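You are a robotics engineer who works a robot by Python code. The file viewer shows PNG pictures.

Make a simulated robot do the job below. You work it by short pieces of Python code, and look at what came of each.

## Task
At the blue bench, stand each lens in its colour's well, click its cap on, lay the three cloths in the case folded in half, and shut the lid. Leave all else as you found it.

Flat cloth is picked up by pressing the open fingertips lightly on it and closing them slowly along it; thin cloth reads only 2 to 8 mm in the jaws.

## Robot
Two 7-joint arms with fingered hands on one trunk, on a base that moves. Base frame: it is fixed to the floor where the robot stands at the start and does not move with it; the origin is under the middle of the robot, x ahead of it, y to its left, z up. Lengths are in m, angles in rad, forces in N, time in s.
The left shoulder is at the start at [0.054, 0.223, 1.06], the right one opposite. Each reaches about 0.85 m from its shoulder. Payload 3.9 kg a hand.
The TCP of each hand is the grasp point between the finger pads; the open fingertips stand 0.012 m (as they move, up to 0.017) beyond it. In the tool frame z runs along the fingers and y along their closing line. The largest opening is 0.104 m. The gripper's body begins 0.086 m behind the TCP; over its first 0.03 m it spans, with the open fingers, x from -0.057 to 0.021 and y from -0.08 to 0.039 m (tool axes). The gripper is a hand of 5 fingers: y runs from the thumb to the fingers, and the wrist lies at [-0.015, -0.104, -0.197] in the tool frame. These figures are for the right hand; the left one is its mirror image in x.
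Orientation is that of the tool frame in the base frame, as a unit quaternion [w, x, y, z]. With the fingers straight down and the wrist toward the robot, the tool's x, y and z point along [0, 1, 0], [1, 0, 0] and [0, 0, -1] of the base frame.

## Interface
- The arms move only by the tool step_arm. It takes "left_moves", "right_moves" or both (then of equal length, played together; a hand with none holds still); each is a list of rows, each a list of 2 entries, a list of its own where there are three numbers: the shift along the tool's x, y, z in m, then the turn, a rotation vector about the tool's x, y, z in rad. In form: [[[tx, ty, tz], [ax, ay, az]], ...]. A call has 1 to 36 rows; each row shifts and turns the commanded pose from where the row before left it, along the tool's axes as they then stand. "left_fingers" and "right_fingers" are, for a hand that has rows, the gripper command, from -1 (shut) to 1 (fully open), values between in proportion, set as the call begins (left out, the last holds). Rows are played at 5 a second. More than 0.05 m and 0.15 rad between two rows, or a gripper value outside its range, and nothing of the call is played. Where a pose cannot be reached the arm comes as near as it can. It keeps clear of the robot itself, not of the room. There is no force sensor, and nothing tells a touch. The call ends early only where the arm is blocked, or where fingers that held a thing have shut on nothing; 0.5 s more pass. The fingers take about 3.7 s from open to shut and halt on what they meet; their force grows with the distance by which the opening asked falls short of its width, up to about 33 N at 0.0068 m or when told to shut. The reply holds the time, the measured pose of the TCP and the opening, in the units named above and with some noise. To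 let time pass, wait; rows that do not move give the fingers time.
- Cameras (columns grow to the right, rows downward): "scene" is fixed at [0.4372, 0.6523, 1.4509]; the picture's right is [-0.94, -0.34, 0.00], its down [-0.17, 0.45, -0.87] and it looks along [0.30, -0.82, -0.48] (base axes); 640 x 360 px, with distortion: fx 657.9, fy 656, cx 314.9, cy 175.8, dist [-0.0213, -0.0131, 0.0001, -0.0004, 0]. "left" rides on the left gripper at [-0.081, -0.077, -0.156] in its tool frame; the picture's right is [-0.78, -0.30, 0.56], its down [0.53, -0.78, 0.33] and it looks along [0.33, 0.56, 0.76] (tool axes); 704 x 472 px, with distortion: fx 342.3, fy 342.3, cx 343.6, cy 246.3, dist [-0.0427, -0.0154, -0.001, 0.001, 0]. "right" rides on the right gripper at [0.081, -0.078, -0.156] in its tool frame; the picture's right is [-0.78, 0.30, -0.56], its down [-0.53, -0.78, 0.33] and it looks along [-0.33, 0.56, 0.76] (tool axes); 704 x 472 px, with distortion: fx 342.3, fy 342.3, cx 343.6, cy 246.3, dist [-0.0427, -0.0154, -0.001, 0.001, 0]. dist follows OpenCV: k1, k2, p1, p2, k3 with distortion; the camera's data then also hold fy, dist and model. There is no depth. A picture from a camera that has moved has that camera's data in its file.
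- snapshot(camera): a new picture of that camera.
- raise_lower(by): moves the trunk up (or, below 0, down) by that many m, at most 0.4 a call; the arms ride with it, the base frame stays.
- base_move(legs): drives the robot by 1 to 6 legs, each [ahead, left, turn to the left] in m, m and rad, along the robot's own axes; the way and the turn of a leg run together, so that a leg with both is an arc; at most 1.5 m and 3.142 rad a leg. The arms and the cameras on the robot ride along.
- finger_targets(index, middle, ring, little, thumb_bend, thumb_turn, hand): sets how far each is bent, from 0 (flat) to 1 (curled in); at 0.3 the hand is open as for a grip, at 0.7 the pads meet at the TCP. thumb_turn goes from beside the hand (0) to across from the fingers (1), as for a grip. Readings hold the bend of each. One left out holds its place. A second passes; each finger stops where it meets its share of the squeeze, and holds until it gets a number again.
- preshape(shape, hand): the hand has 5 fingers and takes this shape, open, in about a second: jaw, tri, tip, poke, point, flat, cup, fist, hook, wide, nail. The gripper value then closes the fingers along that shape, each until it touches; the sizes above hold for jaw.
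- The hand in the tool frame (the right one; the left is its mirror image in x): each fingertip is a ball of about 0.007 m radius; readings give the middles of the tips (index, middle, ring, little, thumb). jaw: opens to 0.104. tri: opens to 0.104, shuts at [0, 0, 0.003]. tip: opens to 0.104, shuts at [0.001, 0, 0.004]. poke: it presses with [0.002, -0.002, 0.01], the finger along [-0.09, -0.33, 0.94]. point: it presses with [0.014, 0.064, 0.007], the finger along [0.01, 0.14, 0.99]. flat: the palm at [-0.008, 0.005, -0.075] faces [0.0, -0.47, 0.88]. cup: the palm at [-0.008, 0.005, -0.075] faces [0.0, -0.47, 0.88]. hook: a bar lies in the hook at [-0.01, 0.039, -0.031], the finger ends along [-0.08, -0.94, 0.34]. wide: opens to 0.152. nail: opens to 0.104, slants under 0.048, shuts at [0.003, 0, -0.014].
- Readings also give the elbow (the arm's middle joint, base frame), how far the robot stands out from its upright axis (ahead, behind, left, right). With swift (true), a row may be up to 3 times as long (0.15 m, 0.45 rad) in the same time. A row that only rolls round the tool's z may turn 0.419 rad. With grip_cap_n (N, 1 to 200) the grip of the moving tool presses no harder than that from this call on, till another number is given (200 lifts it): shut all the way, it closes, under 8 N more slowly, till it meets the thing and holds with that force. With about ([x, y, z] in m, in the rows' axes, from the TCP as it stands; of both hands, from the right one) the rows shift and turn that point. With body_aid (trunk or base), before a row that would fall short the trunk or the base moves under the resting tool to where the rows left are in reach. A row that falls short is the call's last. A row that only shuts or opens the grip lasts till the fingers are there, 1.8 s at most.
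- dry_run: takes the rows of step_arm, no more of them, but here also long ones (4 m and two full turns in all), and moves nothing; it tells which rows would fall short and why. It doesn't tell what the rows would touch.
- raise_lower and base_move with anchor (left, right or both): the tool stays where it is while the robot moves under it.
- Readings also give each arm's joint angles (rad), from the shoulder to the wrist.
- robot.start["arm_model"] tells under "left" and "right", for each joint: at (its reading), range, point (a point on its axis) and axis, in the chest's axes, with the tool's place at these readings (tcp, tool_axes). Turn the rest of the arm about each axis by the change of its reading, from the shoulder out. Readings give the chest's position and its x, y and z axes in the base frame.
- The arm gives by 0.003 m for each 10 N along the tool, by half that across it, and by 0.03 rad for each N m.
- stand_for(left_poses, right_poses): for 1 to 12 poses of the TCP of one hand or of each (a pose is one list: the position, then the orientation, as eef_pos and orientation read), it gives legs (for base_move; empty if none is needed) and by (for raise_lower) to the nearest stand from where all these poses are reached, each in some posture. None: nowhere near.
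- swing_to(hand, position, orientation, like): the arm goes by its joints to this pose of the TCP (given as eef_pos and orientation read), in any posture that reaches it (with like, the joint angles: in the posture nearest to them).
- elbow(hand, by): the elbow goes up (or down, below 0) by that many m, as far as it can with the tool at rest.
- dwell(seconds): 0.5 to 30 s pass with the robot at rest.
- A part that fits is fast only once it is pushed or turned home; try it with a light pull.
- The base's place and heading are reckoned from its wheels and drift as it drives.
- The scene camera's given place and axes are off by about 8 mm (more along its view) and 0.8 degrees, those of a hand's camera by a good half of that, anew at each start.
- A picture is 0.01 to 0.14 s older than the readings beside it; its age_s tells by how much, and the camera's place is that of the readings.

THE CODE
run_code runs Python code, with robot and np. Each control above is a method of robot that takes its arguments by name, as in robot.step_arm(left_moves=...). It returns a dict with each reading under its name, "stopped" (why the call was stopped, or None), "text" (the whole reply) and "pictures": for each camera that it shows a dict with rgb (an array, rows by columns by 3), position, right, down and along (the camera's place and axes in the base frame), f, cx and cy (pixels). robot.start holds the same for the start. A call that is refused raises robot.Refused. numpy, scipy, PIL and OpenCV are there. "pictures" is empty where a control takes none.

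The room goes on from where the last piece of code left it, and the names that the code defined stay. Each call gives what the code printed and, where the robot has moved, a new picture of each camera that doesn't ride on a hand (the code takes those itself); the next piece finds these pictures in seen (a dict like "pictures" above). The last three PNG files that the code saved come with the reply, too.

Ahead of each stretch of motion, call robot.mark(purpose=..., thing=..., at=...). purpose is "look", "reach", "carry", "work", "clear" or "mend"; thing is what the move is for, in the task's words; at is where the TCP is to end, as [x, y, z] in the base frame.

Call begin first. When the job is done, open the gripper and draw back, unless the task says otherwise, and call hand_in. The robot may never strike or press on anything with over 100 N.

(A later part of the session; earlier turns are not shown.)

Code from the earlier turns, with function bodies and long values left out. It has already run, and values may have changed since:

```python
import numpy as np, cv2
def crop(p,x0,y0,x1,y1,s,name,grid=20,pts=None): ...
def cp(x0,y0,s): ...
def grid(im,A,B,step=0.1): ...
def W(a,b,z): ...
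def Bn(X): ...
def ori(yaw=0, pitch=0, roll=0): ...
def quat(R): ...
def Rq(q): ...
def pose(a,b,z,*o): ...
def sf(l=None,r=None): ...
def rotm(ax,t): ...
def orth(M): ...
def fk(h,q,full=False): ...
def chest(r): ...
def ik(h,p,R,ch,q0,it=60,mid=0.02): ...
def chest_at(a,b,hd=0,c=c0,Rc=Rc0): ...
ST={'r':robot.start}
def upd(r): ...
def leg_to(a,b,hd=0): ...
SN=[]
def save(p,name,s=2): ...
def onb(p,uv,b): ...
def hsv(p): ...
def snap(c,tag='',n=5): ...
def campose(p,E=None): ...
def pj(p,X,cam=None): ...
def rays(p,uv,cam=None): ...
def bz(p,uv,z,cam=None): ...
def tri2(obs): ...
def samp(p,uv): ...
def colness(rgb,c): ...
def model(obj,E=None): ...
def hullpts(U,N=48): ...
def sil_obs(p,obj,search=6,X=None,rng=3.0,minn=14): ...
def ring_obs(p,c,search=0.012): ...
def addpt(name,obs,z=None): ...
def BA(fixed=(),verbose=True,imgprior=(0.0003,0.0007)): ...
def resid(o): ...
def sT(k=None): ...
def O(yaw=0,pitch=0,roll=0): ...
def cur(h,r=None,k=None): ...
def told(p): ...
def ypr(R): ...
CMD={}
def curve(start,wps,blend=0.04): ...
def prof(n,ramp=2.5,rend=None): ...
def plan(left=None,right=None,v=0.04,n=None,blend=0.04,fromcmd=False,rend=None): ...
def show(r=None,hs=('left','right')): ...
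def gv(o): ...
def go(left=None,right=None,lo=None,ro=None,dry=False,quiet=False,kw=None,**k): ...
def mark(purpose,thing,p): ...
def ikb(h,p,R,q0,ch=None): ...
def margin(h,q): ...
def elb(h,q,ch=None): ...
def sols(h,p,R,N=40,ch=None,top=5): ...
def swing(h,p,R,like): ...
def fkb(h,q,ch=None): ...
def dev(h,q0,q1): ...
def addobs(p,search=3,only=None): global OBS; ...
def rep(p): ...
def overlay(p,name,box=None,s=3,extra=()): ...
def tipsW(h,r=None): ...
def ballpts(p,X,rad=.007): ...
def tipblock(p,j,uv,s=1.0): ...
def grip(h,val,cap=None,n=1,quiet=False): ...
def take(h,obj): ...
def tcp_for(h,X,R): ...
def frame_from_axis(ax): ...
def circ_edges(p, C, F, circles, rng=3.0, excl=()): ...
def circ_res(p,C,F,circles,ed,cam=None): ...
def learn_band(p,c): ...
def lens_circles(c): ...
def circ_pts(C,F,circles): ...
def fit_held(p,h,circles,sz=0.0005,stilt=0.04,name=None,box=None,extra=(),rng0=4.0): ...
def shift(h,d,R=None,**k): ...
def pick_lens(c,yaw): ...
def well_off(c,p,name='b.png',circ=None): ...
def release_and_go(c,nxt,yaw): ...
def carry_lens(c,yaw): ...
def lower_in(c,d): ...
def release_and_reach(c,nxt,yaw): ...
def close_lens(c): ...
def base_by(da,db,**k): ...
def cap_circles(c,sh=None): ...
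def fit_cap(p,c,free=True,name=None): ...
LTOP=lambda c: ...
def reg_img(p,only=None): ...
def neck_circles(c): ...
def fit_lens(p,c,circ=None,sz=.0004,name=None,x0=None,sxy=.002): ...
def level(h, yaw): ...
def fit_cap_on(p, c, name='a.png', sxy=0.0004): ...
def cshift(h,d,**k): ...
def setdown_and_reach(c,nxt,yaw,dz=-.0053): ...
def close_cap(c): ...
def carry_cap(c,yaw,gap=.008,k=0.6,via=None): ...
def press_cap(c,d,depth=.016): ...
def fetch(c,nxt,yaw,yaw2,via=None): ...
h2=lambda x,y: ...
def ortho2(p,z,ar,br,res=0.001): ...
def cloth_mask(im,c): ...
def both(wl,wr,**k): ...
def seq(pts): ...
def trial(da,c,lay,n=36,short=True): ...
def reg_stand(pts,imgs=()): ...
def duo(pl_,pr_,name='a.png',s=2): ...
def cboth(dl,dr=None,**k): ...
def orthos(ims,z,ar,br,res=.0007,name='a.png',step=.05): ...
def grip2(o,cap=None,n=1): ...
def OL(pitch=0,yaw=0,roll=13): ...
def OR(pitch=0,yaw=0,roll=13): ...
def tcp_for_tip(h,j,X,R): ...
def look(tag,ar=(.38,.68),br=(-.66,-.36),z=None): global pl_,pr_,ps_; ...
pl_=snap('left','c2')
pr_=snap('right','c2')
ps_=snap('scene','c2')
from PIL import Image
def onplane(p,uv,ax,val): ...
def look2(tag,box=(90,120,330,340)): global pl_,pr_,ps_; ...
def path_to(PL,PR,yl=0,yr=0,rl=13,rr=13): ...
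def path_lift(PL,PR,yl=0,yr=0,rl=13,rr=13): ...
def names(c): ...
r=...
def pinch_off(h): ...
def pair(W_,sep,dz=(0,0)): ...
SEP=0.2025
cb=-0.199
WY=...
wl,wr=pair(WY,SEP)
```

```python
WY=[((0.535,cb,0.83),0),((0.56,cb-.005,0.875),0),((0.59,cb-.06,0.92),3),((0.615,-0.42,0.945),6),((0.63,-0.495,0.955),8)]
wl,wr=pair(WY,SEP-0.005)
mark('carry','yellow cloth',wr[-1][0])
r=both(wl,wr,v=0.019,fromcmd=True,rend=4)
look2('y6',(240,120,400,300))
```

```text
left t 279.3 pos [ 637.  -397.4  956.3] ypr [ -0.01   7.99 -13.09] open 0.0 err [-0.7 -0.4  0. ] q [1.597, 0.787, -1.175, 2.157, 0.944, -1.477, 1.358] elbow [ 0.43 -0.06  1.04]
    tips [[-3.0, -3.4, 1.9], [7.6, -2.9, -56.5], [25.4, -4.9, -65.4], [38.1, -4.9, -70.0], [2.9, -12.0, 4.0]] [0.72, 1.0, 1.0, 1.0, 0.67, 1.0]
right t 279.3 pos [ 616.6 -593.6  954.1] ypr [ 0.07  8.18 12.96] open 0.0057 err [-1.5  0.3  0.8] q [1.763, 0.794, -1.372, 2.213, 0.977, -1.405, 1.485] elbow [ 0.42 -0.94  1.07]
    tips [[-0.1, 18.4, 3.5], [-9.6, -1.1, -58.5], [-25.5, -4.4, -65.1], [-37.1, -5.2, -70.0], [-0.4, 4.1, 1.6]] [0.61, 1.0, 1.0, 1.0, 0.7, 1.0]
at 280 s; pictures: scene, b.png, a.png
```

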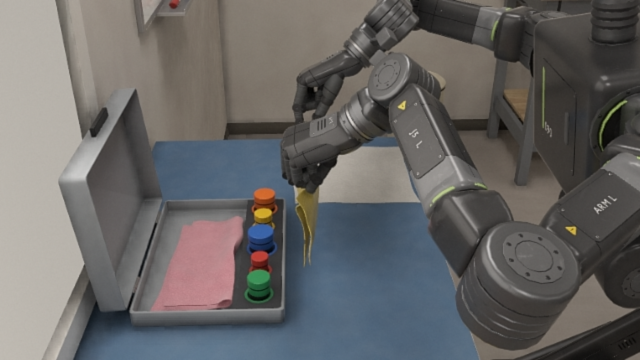

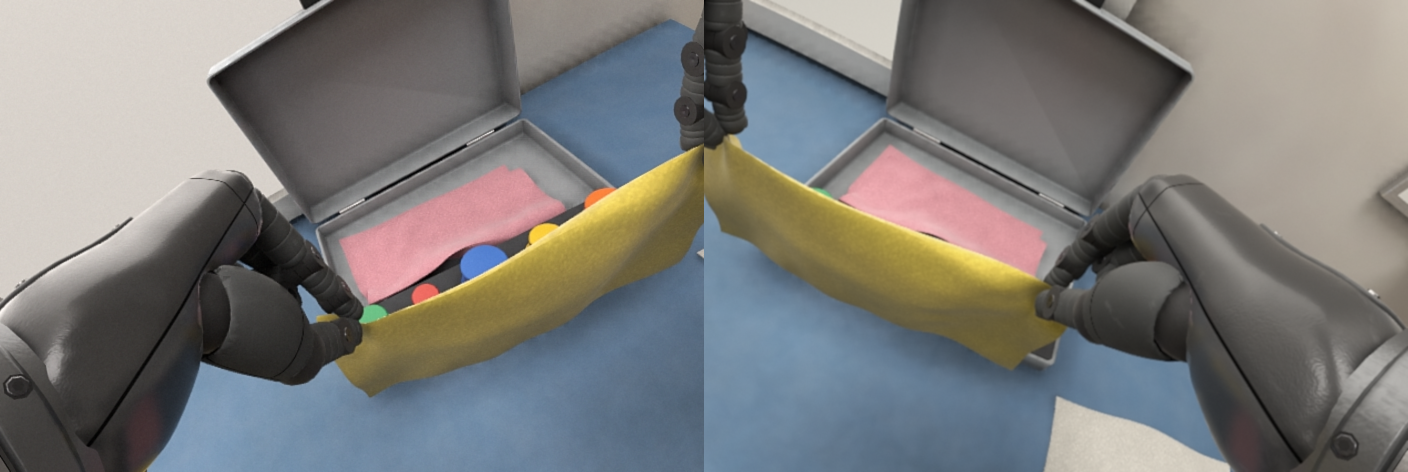

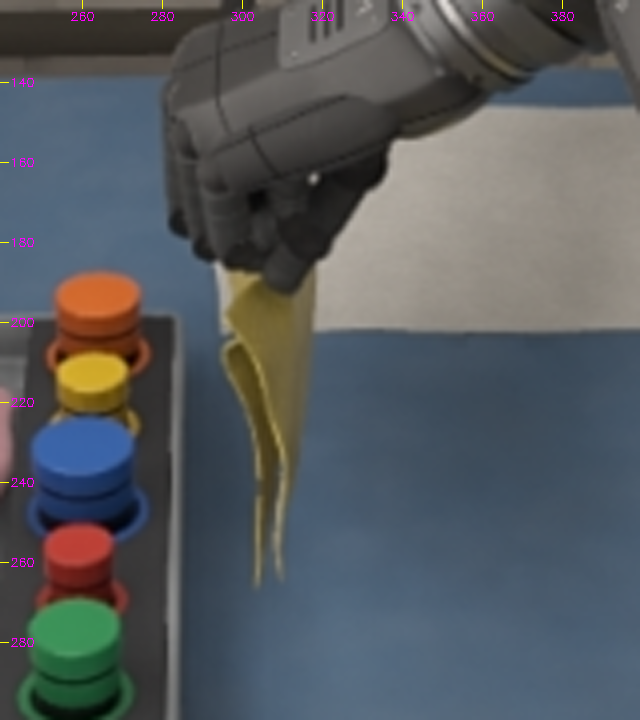

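```python
print(tri2([(pl_,(371,397)),(pr_,(19,231)),(ps_,(309,264.5))]))
print(tri2([(pr_,(308,370)),(pl_,(697,232))]))
print(onplane(ps_,(303.6,266),1,-0.37))
orthos([pl_,pr_,ps_],0.751,(0.73,0.91),(-0.67,-0.33),0.00065,'c.png')
crop(pr_,220,260,380,400,5,'b.png');crop(pl_,300,290,460,420,5,'a.png')
```

```text
(array([ 0.62691921, -0.36426681,  0.83538368]), [[-0.3, -1.5], [0.0, 0.0], [0.7, 0.2]])
(array([ 0.61279727, -0.60221853,  0.88402283]), [[4.3, -9.0], [6.1, 9.5]])
[ 0.63621846 -0.37        0.82880094]
at 280 s; pictures: c.png, b.png, a.png
```

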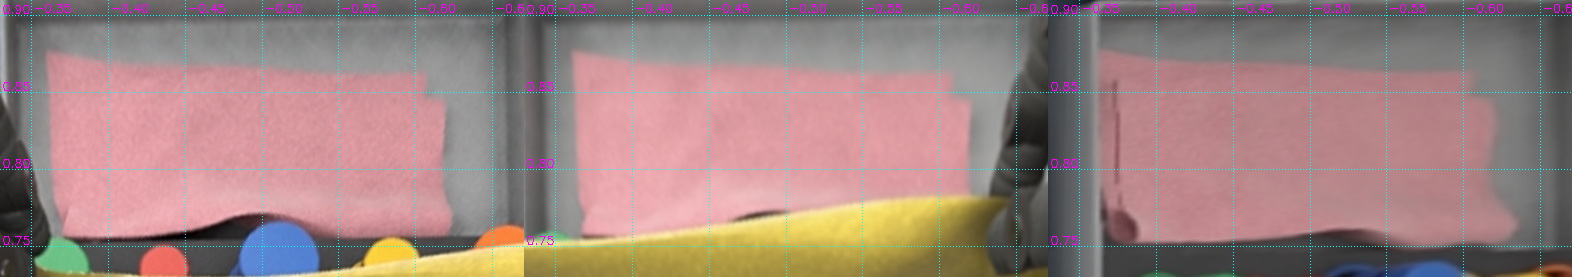

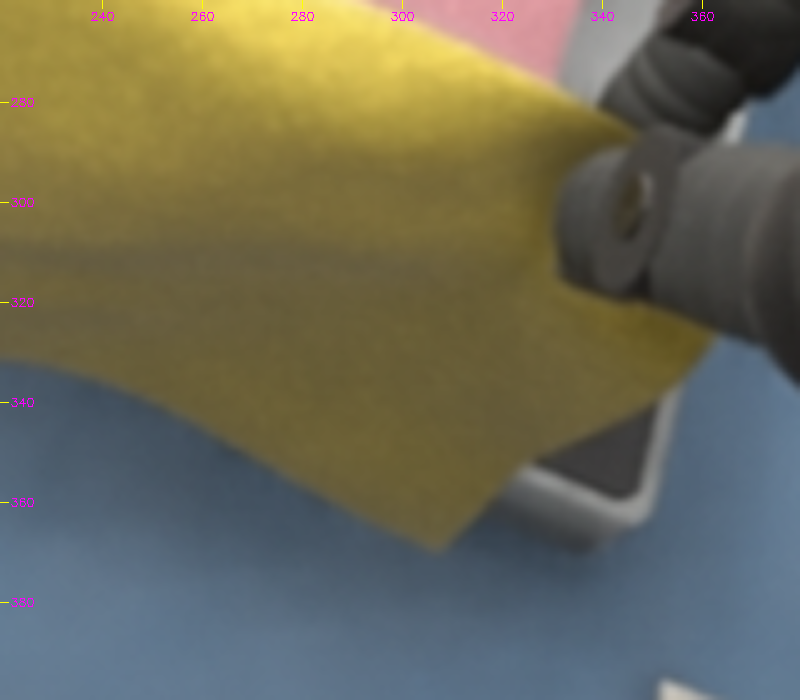

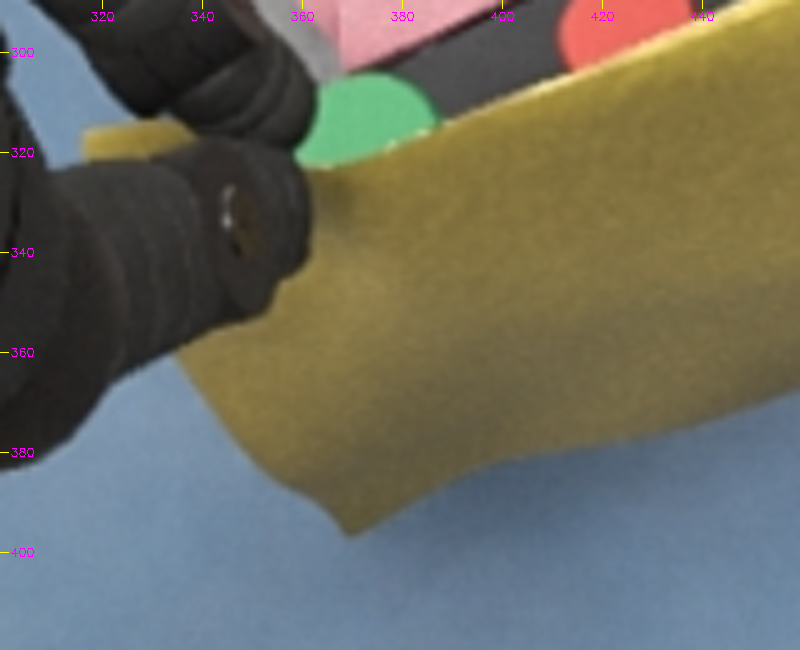

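```python
print([onplane(pr_,(307.5,370),1,b_).round(4) for b_ in(-0.608,-0.612,-0.616)])
cbb=-0.499
WA=[((0.70,cbb,0.963),13),((0.78,cbb,0.96),20),((0.853,cbb,0.938),28),((0.876,cbb,0.893),30)]
wl,wr=pair(WA,SEP-0.001)
mark('carry','yellow cloth',(0.765,-0.60,0.78))
r=both(wl,wr,v=0.022,fromcmd=True,rend=5)
look2('y7',(100,150,260,330))
```

```text
[array([ 0.6178, -0.608 ,  0.8528]), array([ 0.6248, -0.612 ,  0.8348]), array([ 0.6318, -0.616 ,  0.8168])]
left t 283.2 pos [ 882.1 -398.5  897.1] ypr [  0.06  29.85 -13.34] open 0.0 err [-0.6 -0.3  0.3] q [1.435, 0.508, -1.25, 1.356, 0.426, -0.77, 1.161] elbow [ 0.47 -0.13  0.98]
    tips [[-2.7, -1.8, 2.6], [7.6, -2.9, -56.5], [25.4, -4.9, -65.4], [38.1, -4.9, -70.0], [4.3, -11.1, 3.2]] [0.71, 1.0, 1.0, 1.0, 0.68, 1.0]
right t 283.2 pos [ 865.4 -598.8  889.3] ypr [ 0.08 30.15 12.77] open 0.0057 err [-0.9  0.7  1.9] q [1.515, 0.534, -1.426, 1.422, 0.391, -0.763, 1.333] elbow [ 0.46 -0.87  1.  ]
    tips [[-0.1, 18.4, 3.5], [-9.6, -1.1, -58.5], [-25.5, -4.4, -65.1], [-37.1, -5.2, -70.0], [-0.4, 4.1, 1.6]] [0.62, 1.0, 1.0, 1.0, 0.7, 1.0]
at 284 s; pictures: scene, b.png, a.png
```

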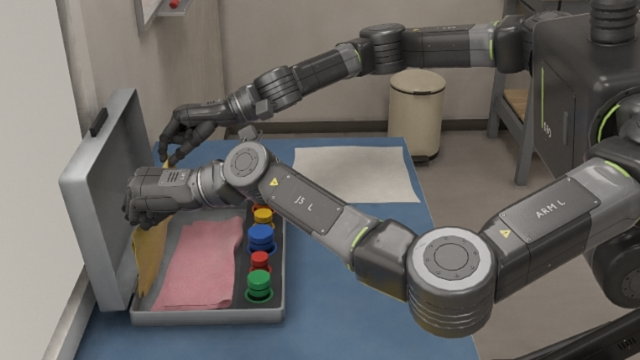

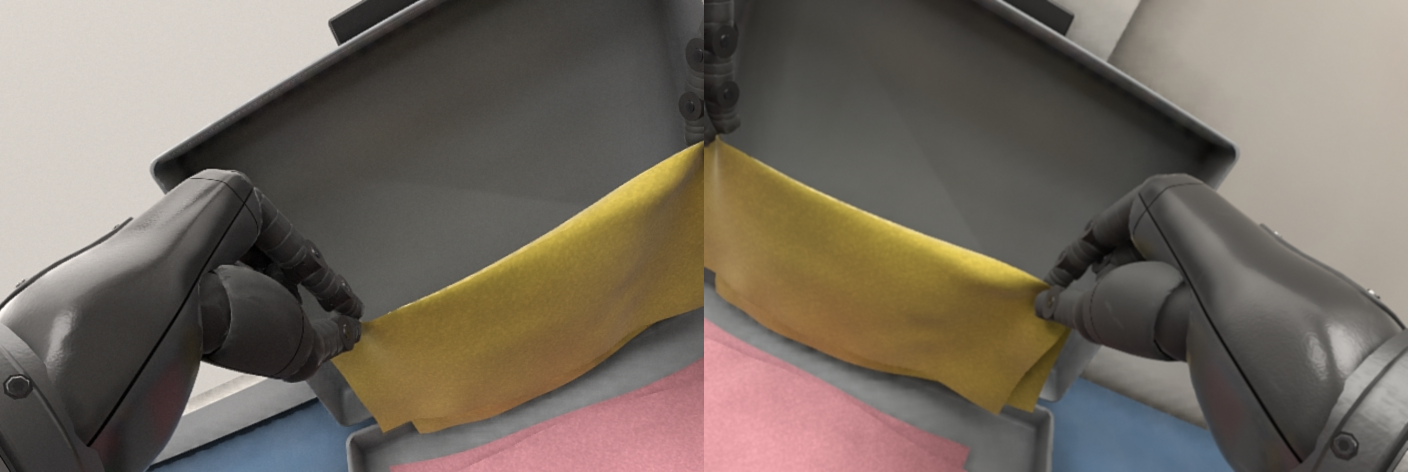

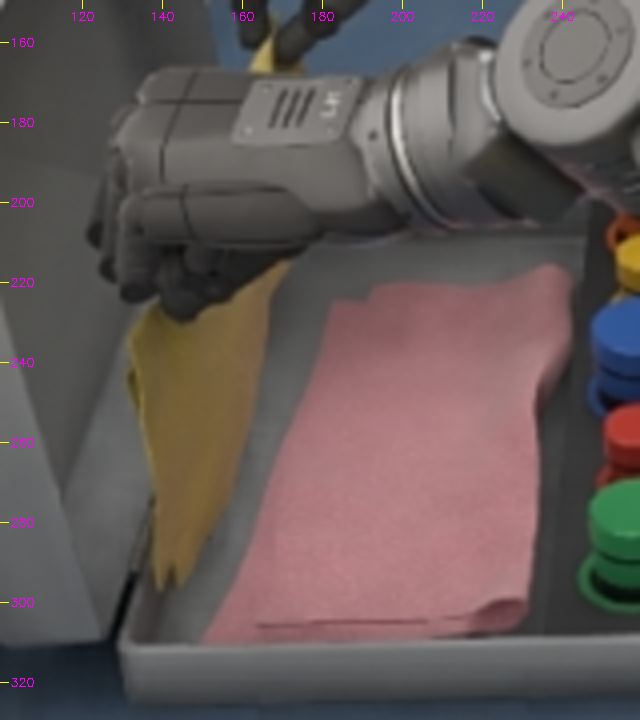

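```python
crop(pl_,340,300,704,472,4,'a.png');crop(pr_,0,240,380,440,4,'b.png')
print(tri2([(pl_,(385,434)),(ps_,(139.5,297))]),tri2([(pl_,(422,434)),(ps_,(144,297))]))
for a_ in(0.88,0.885,0.89,0.895):print(a_,onplane(pr_,(295,414),0,a_).round(4),onplane(pr_,(328,413),0,a_).round(4),onplane(pl_,(500,418),0,a_).round(4))
```

```text
(array([ 0.8904281 , -0.36907758,  0.77174282]), [[-0.7, -3.4], [1.3, 0.7]]) (array([ 0.89120008, -0.39211599,  0.7529965 ]), [[-0.6, -2.3], [0.9, 0.5]])
0.88 [ 0.88   -0.6172  0.7749] [ 0.88   -0.6371  0.7899] [ 0.88   -0.4494  0.7514]
0.885 [ 0.885  -0.619   0.7682] [ 0.885  -0.6396  0.7836] [ 0.885  -0.4496  0.743 ]
0.89 [ 0.89   -0.6209  0.7614] [ 0.89   -0.642   0.7774] [ 0.89   -0.4499  0.7345]
0.895 [ 0.895  -0.6228  0.7547] [ 0.895  -0.6445  0.7711] [ 0.895  -0.4501  0.726 ]
at 284 s; pictures: a.png, b.png
```

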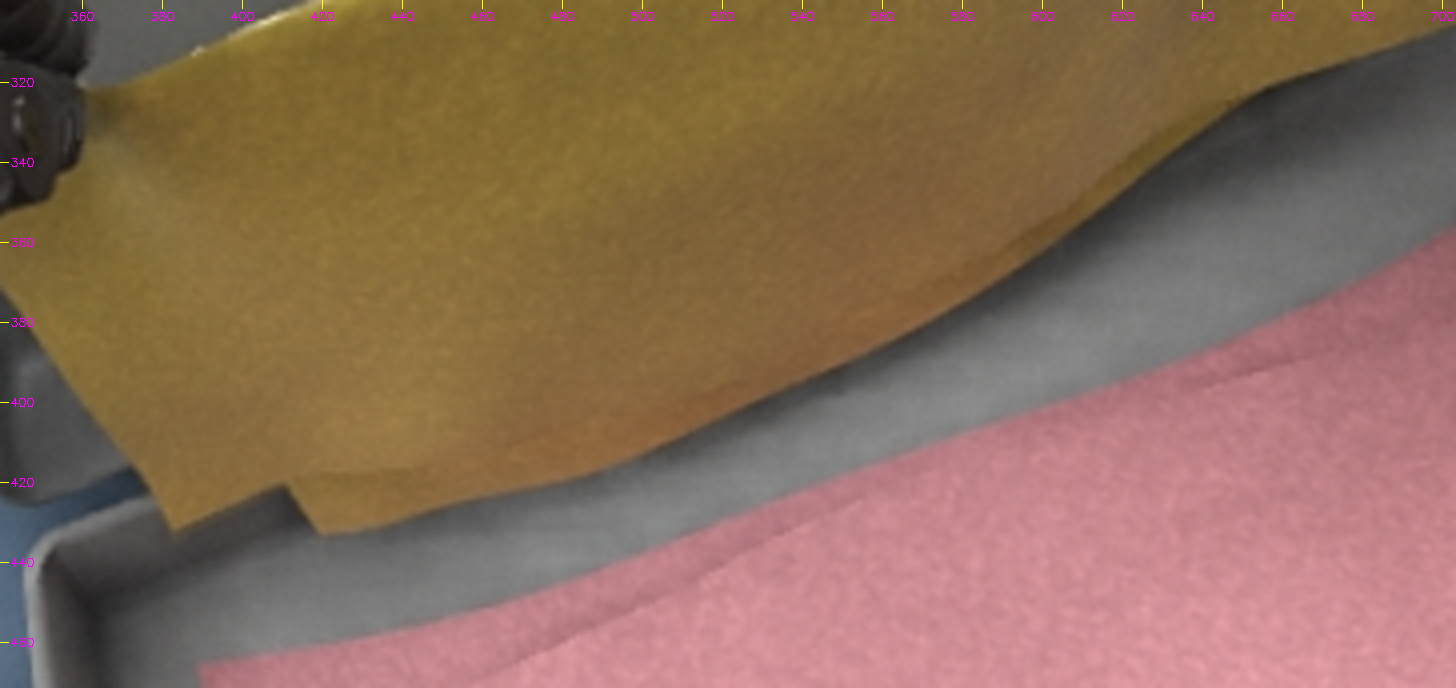

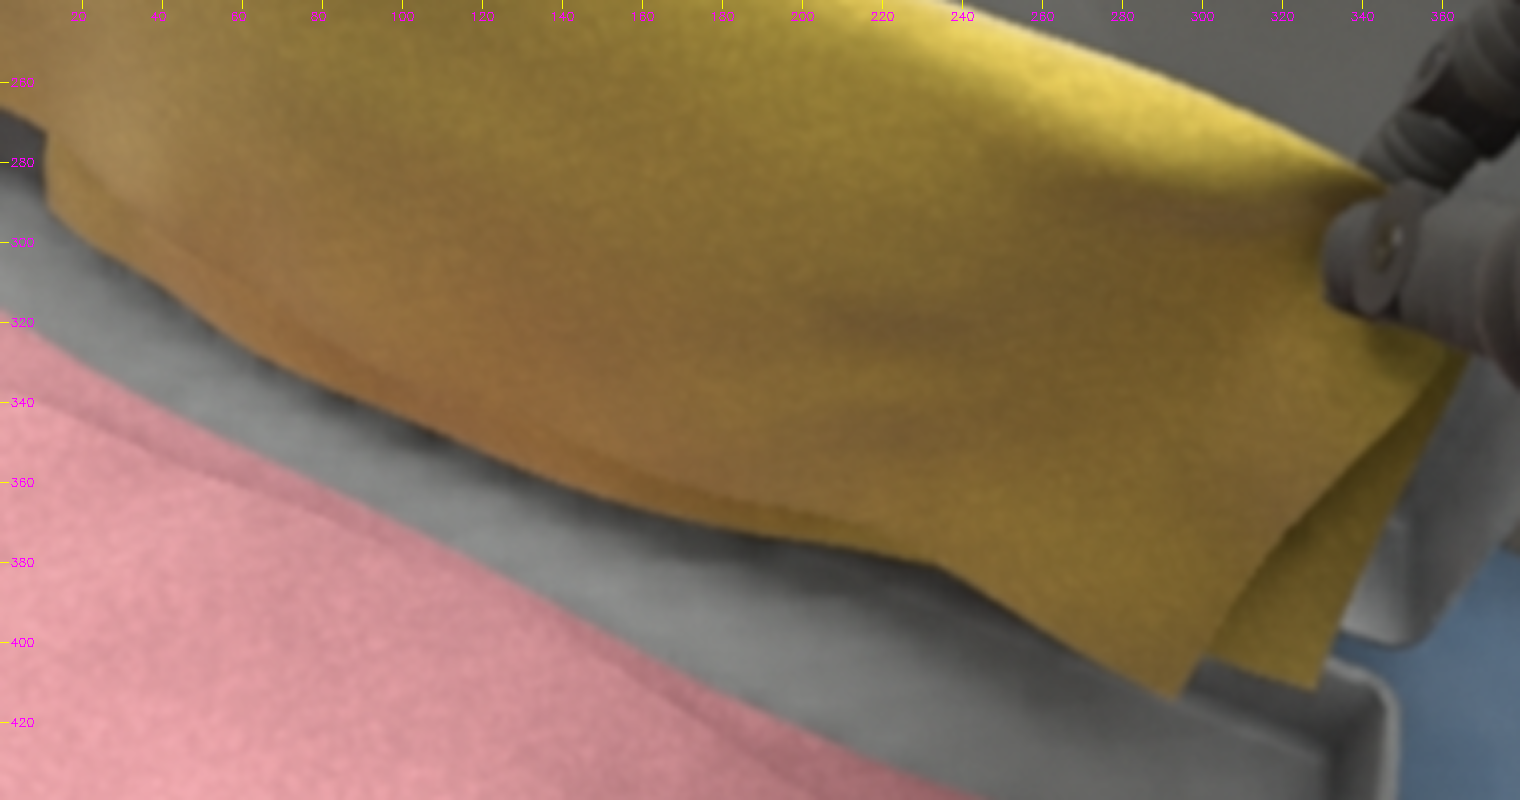

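```python
WB=[((0.869,-0.500,0.893),30),((0.866,-0.506,0.884),30),((0.862,-0.512,0.872),29),((0.848,-0.512,0.855),27)]
wl,wr=pair(WB,SEP-0.001)
r=both(wl,wr,v=0.009,fromcmd=True,blend=0.006)
look2('y8',(100,150,260,330))
```

```text
left t 285.7 pos [ 853.1 -413.2  859. ] ypr [  0.18  27.43 -13.36] open 0.0 err [-0.6 -1.1  0.9] q [1.365, 0.518, -1.265, 1.449, 0.358, -0.829, 1.239] elbow [ 0.47 -0.13  0.96]
    tips [[-2.7, -1.8, 2.6], [7.6, -2.9, -56.5], [25.4, -4.9, -65.4], [38.1, -4.9, -70.0], [4.3, -11.1, 3.2]] [0.71, 1.0, 1.0, 1.0, 0.68, 1.0]
right t 285.7 pos [ 837.  -612.   851.7] ypr [ 0.26 27.31 12.85] open 0.0057 err [-0.9  0.5  1.8] q [1.459, 0.606, -1.447, 1.517, 0.368, -0.771, 1.375] elbow [ 0.45 -0.89  0.99]
    tips [[-0.1, 18.4, 3.5], [-9.6, -1.1, -58.5], [-25.5, -4.4, -65.1], [-37.1, -5.2, -70.0], [-0.4, 4.1, 1.6]] [0.62, 1.0, 1.0, 1.0, 0.7, 1.0]
at 286 s; pictures: scene, b.png, a.png
```

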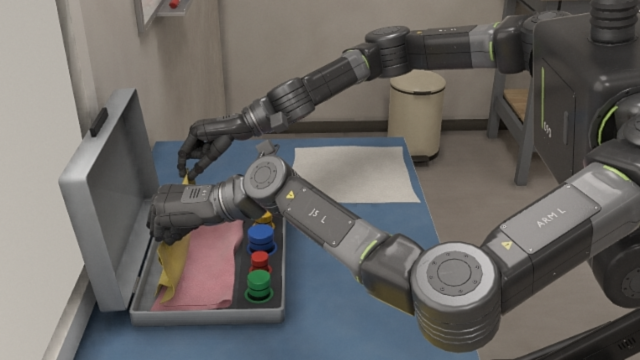

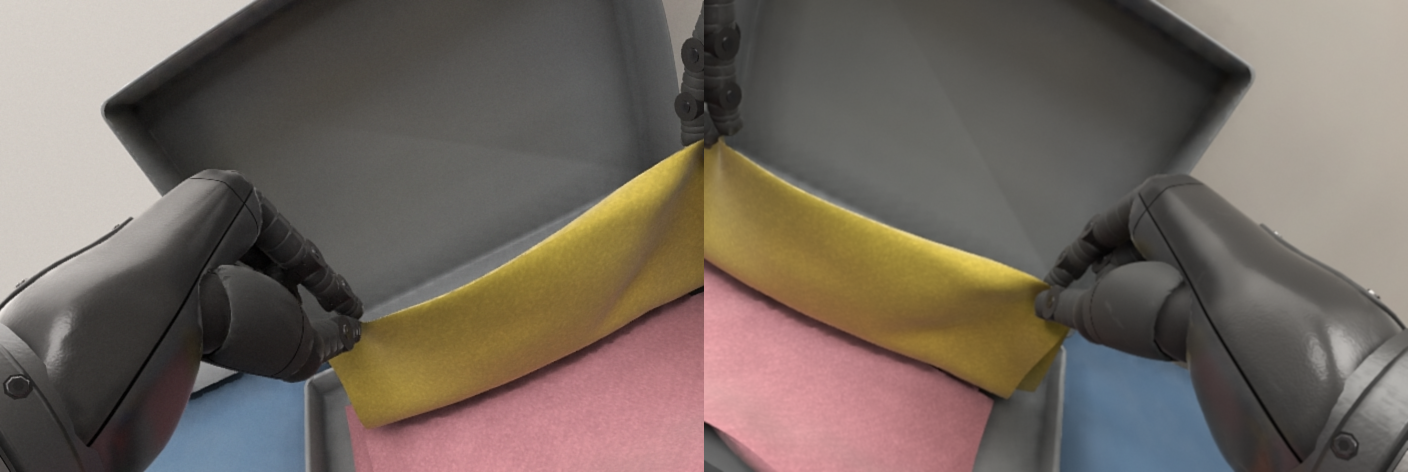

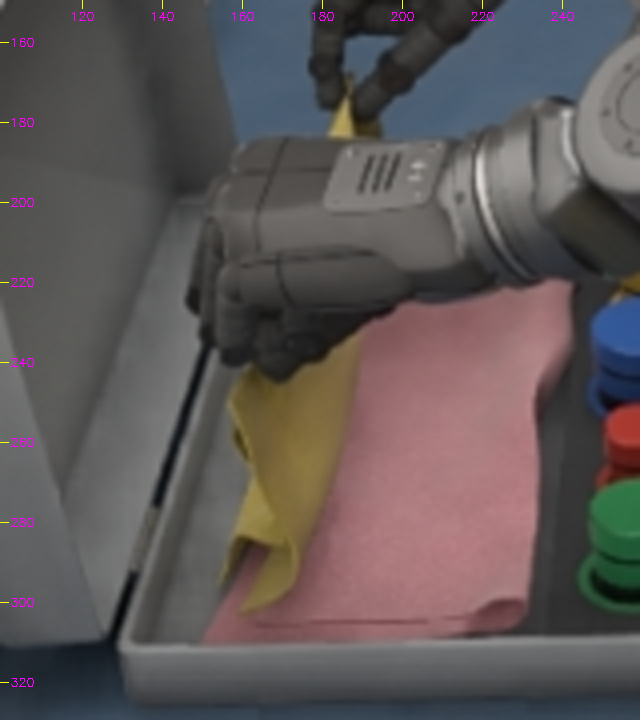

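```python
WC=[((0.822,-0.510,0.83),22),((0.792,-0.507,0.803),15),((0.768,-0.505,0.783),8)]
wl,wr=pair(WC,SEP)
r=both(wl,wr,v=0.012,fromcmd=True,rend=4)
look2('y9',(110,150,300,330))
orthos([pl_,pr_,ps_],0.754,(0.73,0.91),(-0.67,-0.33),0.00065,'c.png')
```

```text
left t 288.9 pos [ 774.1 -405.9  784.4] ypr [  0.22   8.33 -13.02] open 0.0 err [-0.2 -1.4  0.3] q [1.332, 0.59, -1.318, 1.578, 0.648, -1.002, 1.187] elbow [ 0.45 -0.11  0.96]
    tips [[-2.7, -1.8, 2.6], [7.6, -2.9, -56.5], [25.4, -4.9, -65.4], [38.1, -4.9, -70.0], [4.3, -11.1, 3.2]] [0.71, 1.0, 1.0, 1.0, 0.68, 1.0]
right t 288.9 pos [ 756.2 -605.6  782.8] ypr [-0.14  8.38 13.27] open 0.0057 err [-0.6  0.4  1.3] q [1.452, 0.649, -1.511, 1.649, 0.674, -0.93, 1.314] elbow [ 0.44 -0.91  0.99]
    tips [[-0.1, 18.4, 3.5], [-9.6, -1.1, -58.5], [-25.5, -4.4, -65.1], [-37.1, -5.2, -70.0], [-0.4, 4.1, 1.6]] [0.62, 1.0, 1.0, 1.0, 0.7, 1.0]
at 289 s; pictures: scene, b.png, a.png, c.png
```

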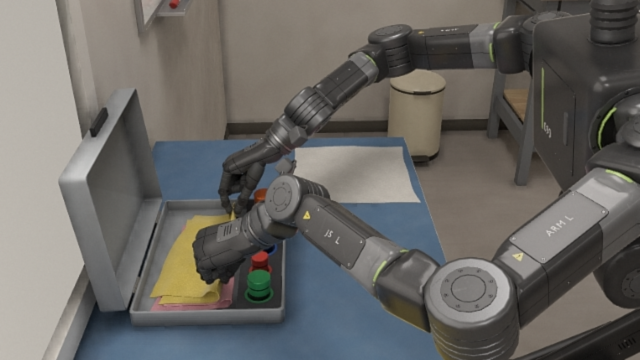

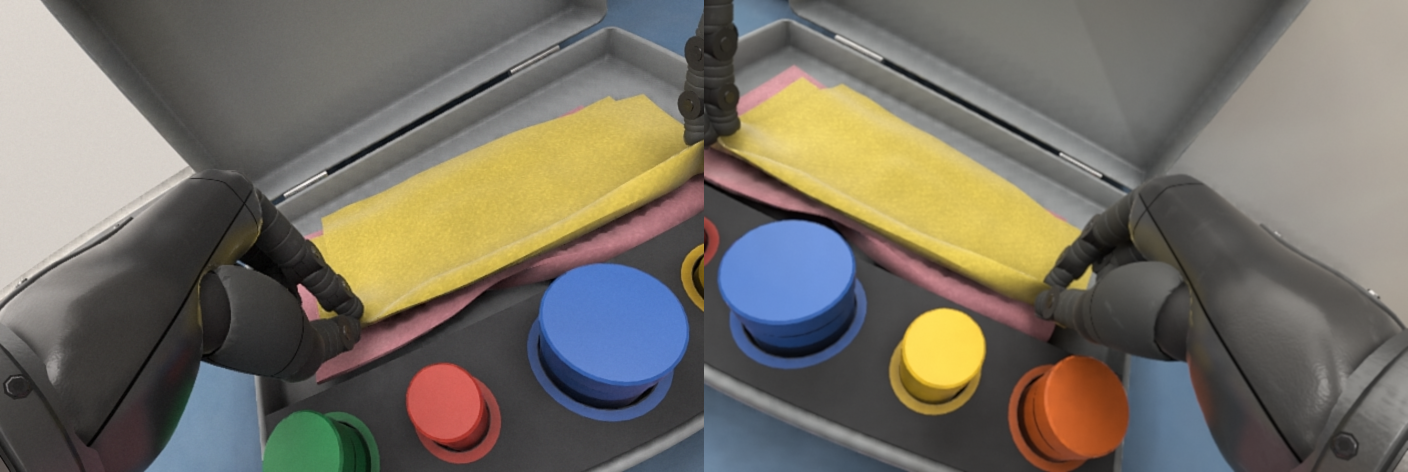

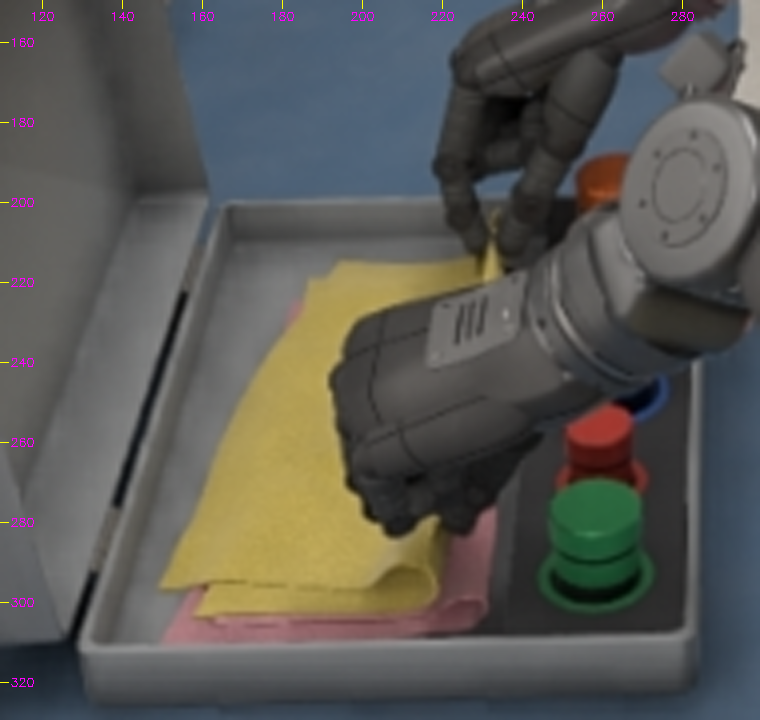

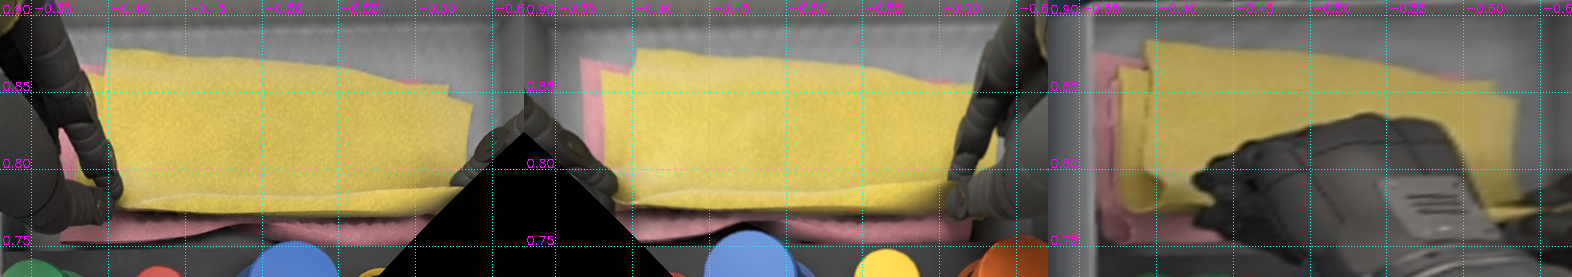

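```python
wl,wr=pair([((0.761,-0.505,0.775),8)],SEP,dz=(0,0.001))
r=both(wl,wr,v=0.007,fromcmd=True,quiet=True)
if not r['stopped']:
    l0,r0=CMD['left'][0],CMD['right'][0]
    mark('clear','yellow cloth',r0+np.array([0.02,0,0.075]))
    r=both([(l0+[0.003,0,0.004],OL(7))],[(r0+[0.008,0,0.005],OR(7))],n=3,fromcmd=True,lo=0.02,ro=0.02)
look2('ya',(110,150,300,330))
```

```text
left t 291.4 pos [ 770.8 -405.1  780.9] ypr [  0.21   7.04 -13.17] open 0.0209 err [ 0.4 -0.6  0.8] q [1.33, 0.592, -1.312, 1.58, 0.67, -1.012, 1.178] elbow [ 0.45 -0.11  0.95]
    tips [[0.1, 16.3, 4.2], [8.1, -3.0, -46.7], [24.7, -7.3, -56.1], [36.3, -8.6, -62.4], [0.3, -18.2, 3.1]] [0.63, 0.93, 0.95, 0.96, 0.62, 1.0]
right t 291.4 pos [ 760.  -604.5  783.6] ypr [ 0.05  7.31 13.2 ] open 0.0224 err [2.1 1.5 4.1] q [1.48, 0.639, -1.532, 1.625, 0.721, -0.923, 1.299] elbow [ 0.45 -0.9   0.99]
    tips [[-0.1, 17.9, 4.2], [-7.9, -3.8, -50.2], [-25.3, -8.0, -55.4], [-36.3, -6.8, -63.3], [0.6, -19.7, 2.1]] [0.61, 0.95, 0.95, 0.97, 0.58, 1.0]
at 292 s; pictures: scene, b.png, a.png
```

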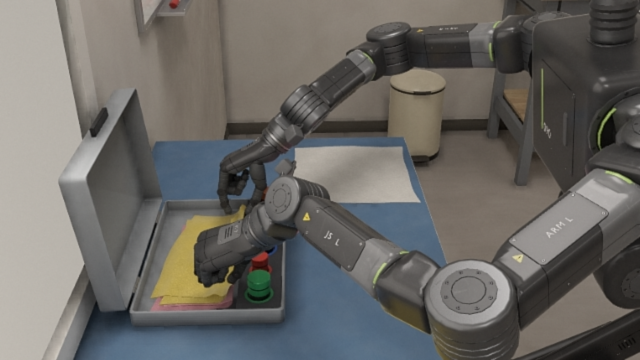

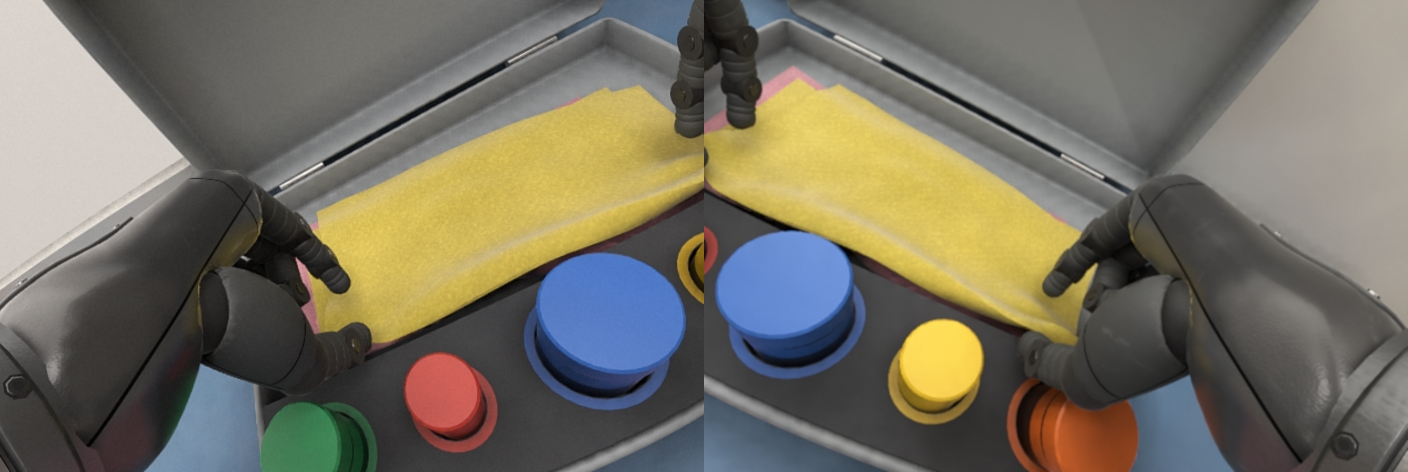

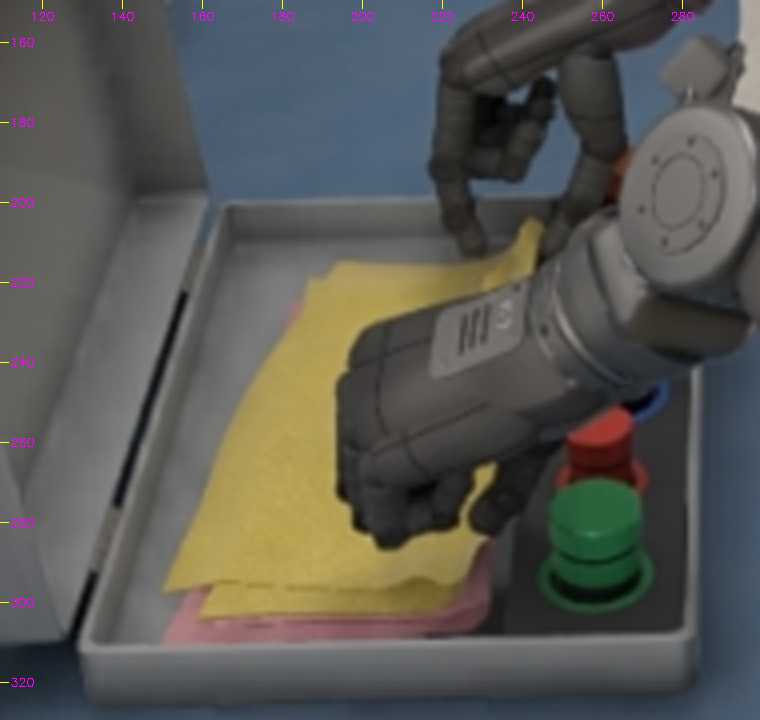

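```python
l0,r0=CMD['left'][0],CMD['right'][0]
r=both([(l0+[0.008,0,0.025],OL(5)),((0.78,-0.405,0.85),OL(3))],[(r0+[0.014,0,0.025],OR(5)),((0.78,-0.605,0.85),OR(3))],v=0.025,fromcmd=True)
look2('yb',(110,150,300,330))
orthos([pl_,pr_,ps_],0.754,(0.73,0.91),(-0.67,-0.33),0.00065,'c.png')
```

```text
left t 293.2 pos [ 779.6 -405.5  851. ] ypr [  0.27   2.87 -13.19] open 0.0213 err [-0.4 -0.5  1. ] q [1.48, 0.565, -1.278, 1.527, 0.894, -1.14, 1.07] elbow [ 0.47 -0.12  1.  ]
    tips [[0.1, 16.3, 4.2], [8.1, -3.0, -46.7], [24.7, -7.3, -56.1], [36.3, -8.6, -62.4], [0.3, -18.2, 3.1]] [0.62, 0.93, 0.95, 0.96, 0.62, 1.0]
right t 293.2 pos [ 779.7 -604.8  851. ] ypr [ 0.1   3.06 13.07] open 0.0182 err [-0.3  0.2  1. ] q [1.616, 0.592, -1.484, 1.515, 0.995, -1.019, 1.114] elbow [ 0.46 -0.89  1.03]
    tips [[-0.1, 17.9, 4.2], [-8.2, -3.2, -47.9], [-25.1, -6.2, -54.2], [-35.8, -6.8, -62.2], [0.0, -17.9, 2.8]] [0.61, 0.93, 0.95, 0.96, 0.62, 1.0]
at 293 s; pictures: scene, b.png, a.png, c.png
```

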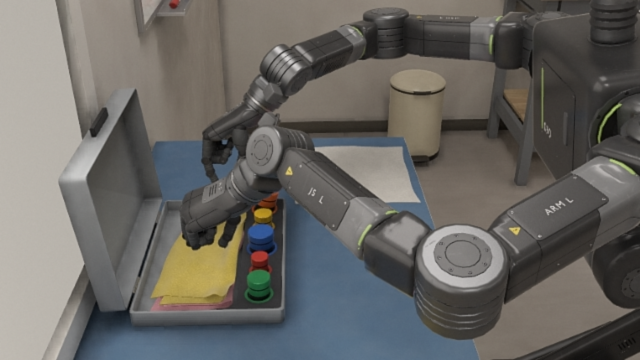

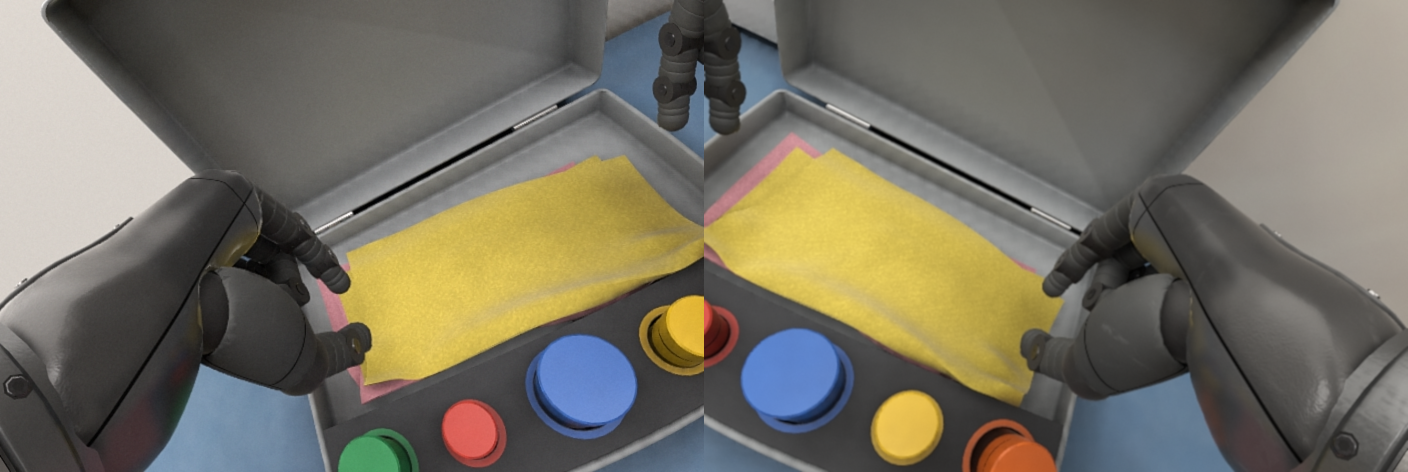

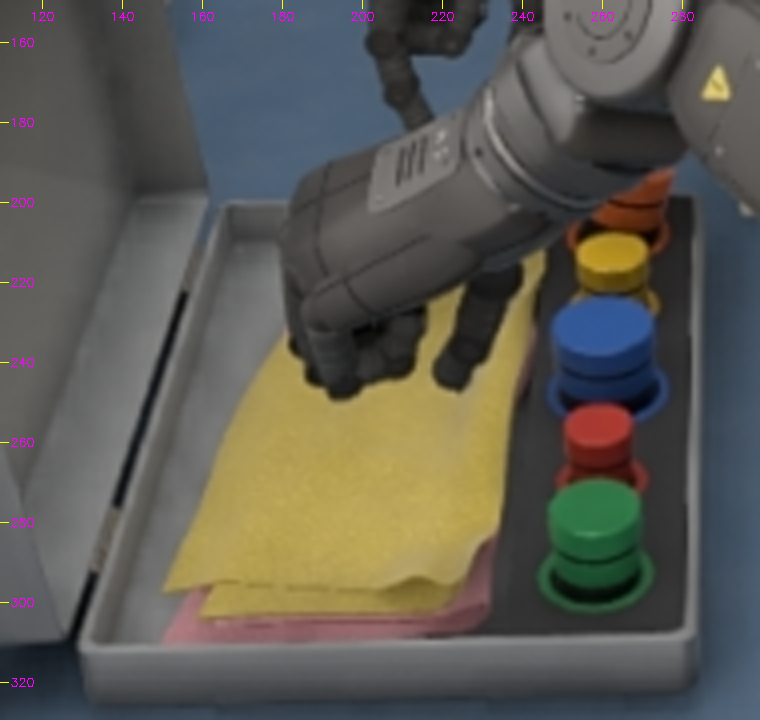

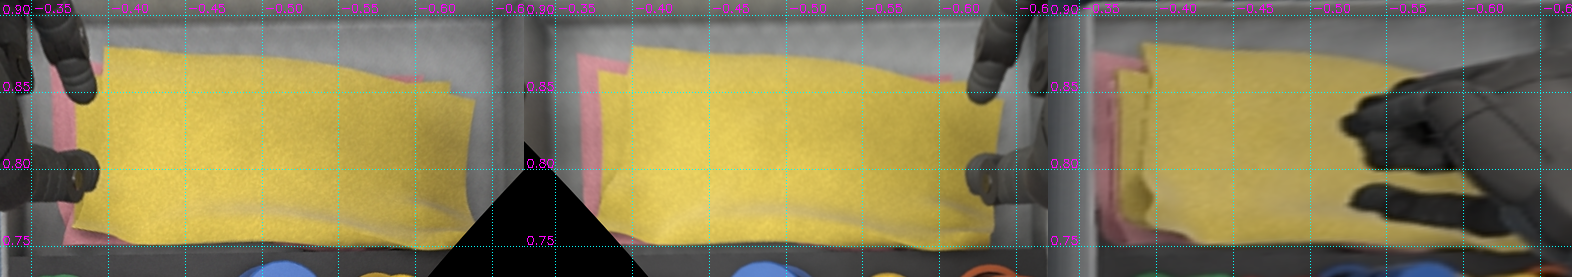

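```python
print(type(SN),len(SN),list(SN[-1].keys()),[ (s.get('tag'),s.get('cam')) for s in SN[-12:]])
def sn(tag,cam):
    return [s for s in SN if s.get('tag')==tag and s.get('cam')==cam][-1]
orthos([sn('c9','right'),sn('y9','right'),sn('ya','right'),sn('yb','right')],0.803,(0.66,0.76),(-0.68,-0.54),0.00036,'a.png')
ims=[cv2.resize(sn(t,'scene')['rgb'][170:250,235:295],None,fx=7,fy=7,interpolation=cv2.INTER_CUBIC) for t in('y6','ya','yb')]
Image.fromarray(np.hstack(ims)).save('b.png')
```

```text
<class 'list'> 199 ['position', 'right', 'down', 'along', 'f', 'cx', 'cy', 'fy', 'dist', 'model', 'age_s', 'rgb', 'cam', 'tag', 'stand', 'r', 'i'] [('y8', 'left'), ('y8', 'right'), ('y8', 'scene'), ('y9', 'left'), ('y9', 'right'), ('y9', 'scene'), ('ya', 'left'), ('ya', 'right'), ('ya', 'scene'), ('yb', 'left'), ('yb', 'right'), ('yb', 'scene')]
at 293 s; pictures: a.png, b.png
```

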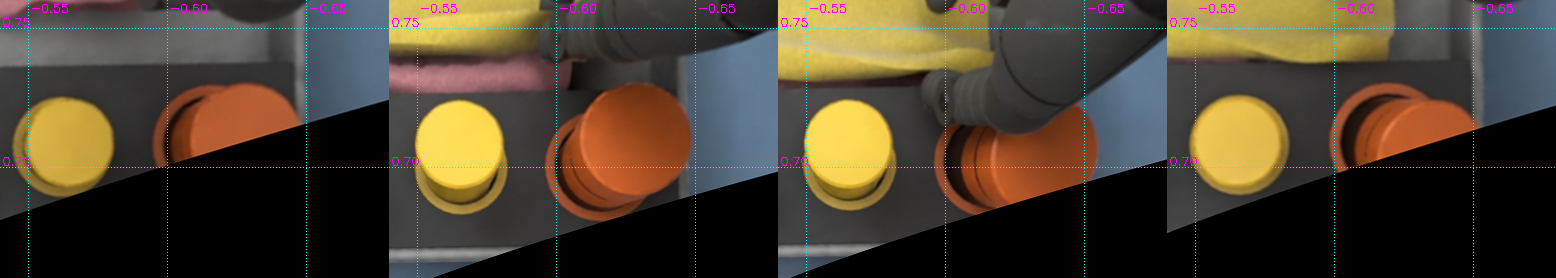

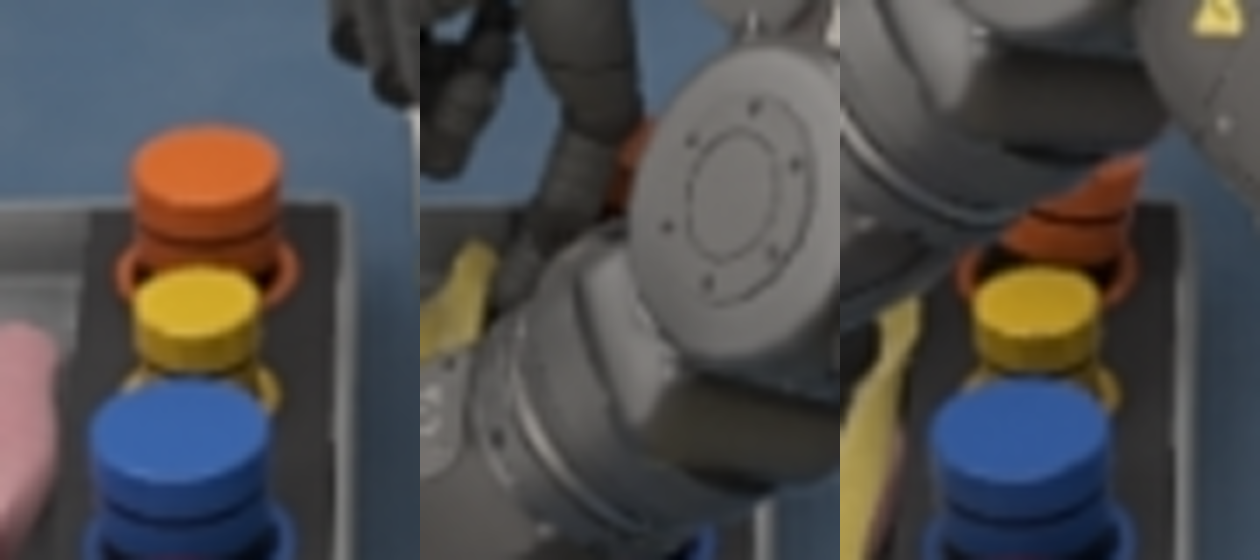

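```python
PL,PR=np.array([0.5293,-0.7165]),np.array([0.532,-0.921])
wl=[((0.73,-0.45,0.868),OL(3)),((0.61,-0.65,0.85),OL(0)),((PL[0],PL[1],0.775),OL(-.6))]
wr=[((0.73,-0.652,0.868),OR(3)),((0.61,-0.853,0.85),OR(0)),((PR[0],PR[1],0.775),OR(-.6))]
_=both(wl,wr,v=0.04,dry=True,fromcmd=True)
mark('reach','white cloth',(PR[0],PR[1],0.751))
r=both(wl,wr,v=0.04,fromcmd=True,lo=0.046,ro=0.046)
look('w0',(0.38,0.68),(-0.97,-0.67))
ims=[cv2.resize(sn(t,'scene')['rgb'][170:250,235:295],None,fx=9,fy=9,interpolation=cv2.INTER_CUBIC) for t in('y6','w0')]
Image.fromarray(np.hstack(ims)).save('c.png')
```

```text
13 rows: every row is in reach
left fingertips at the last pose, as now bent (base frame): [[0.77, -0.468, 0.773], [0.745, -0.456, 0.82], [0.735, -0.441, 0.825], [0.729, -0.429, 0.828], [0.738, -0.48, 0.774]]
right fingertips at the last pose, as now bent (base frame): [[0.847, -0.655, 0.771], [0.835, -0.68, 0.82], [0.839, -0.698, 0.823], [0.842, -0.71, 0.828], [0.815, -0.668, 0.772]]
left t 297.1 pos [ 529.9 -717.3  776.6] ypr [  0.17  -0.28 -13.26] open 0.0456 err [ 0.6 -0.8  1.6] q [1.382, -0.182, -1.587, 1.646, 0.56, -1.599, 1.874] elbow [ 0.49 -0.36  0.95]
    tips [[-0.2, 30.1, 3.8], [8.9, -3.8, -46.5], [24.7, -7.3, -56.1], [36.3, -8.6, -62.4], [0.0, -30.8, 3.1]] [0.52, 0.93, 0.95, 0.96, 0.52, 1.0]
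right t 297.1 pos [ 532.6 -920.9  775.6] ypr [ 0.1  -0.01 13.06] open 0.0426 err [0.6 0.1 0.6] q [1.381, 1.717, -1.581, 2.028, 1.419, -0.553, 0.421] elbow [ 0.15 -1.05  1.07]
    tips [[0.2, 29.8, 4.1], [-8.1, -4.6, -47.2], [-25.1, -6.2, -54.2], [-35.8, -6.8, -62.2], [-1.3, -31.2, 3.0]] [0.51, 0.93, 0.95, 0.96, 0.53, 1.0]
left [[560.0, -718.3, 30.7], [499.1, -718.1, 31.6]]
right [[562.4, -919.8, 29.6], [501.4, -921.6, 30.3]]
at 297 s; pictures: scene, b.png, a.png, c.png
```

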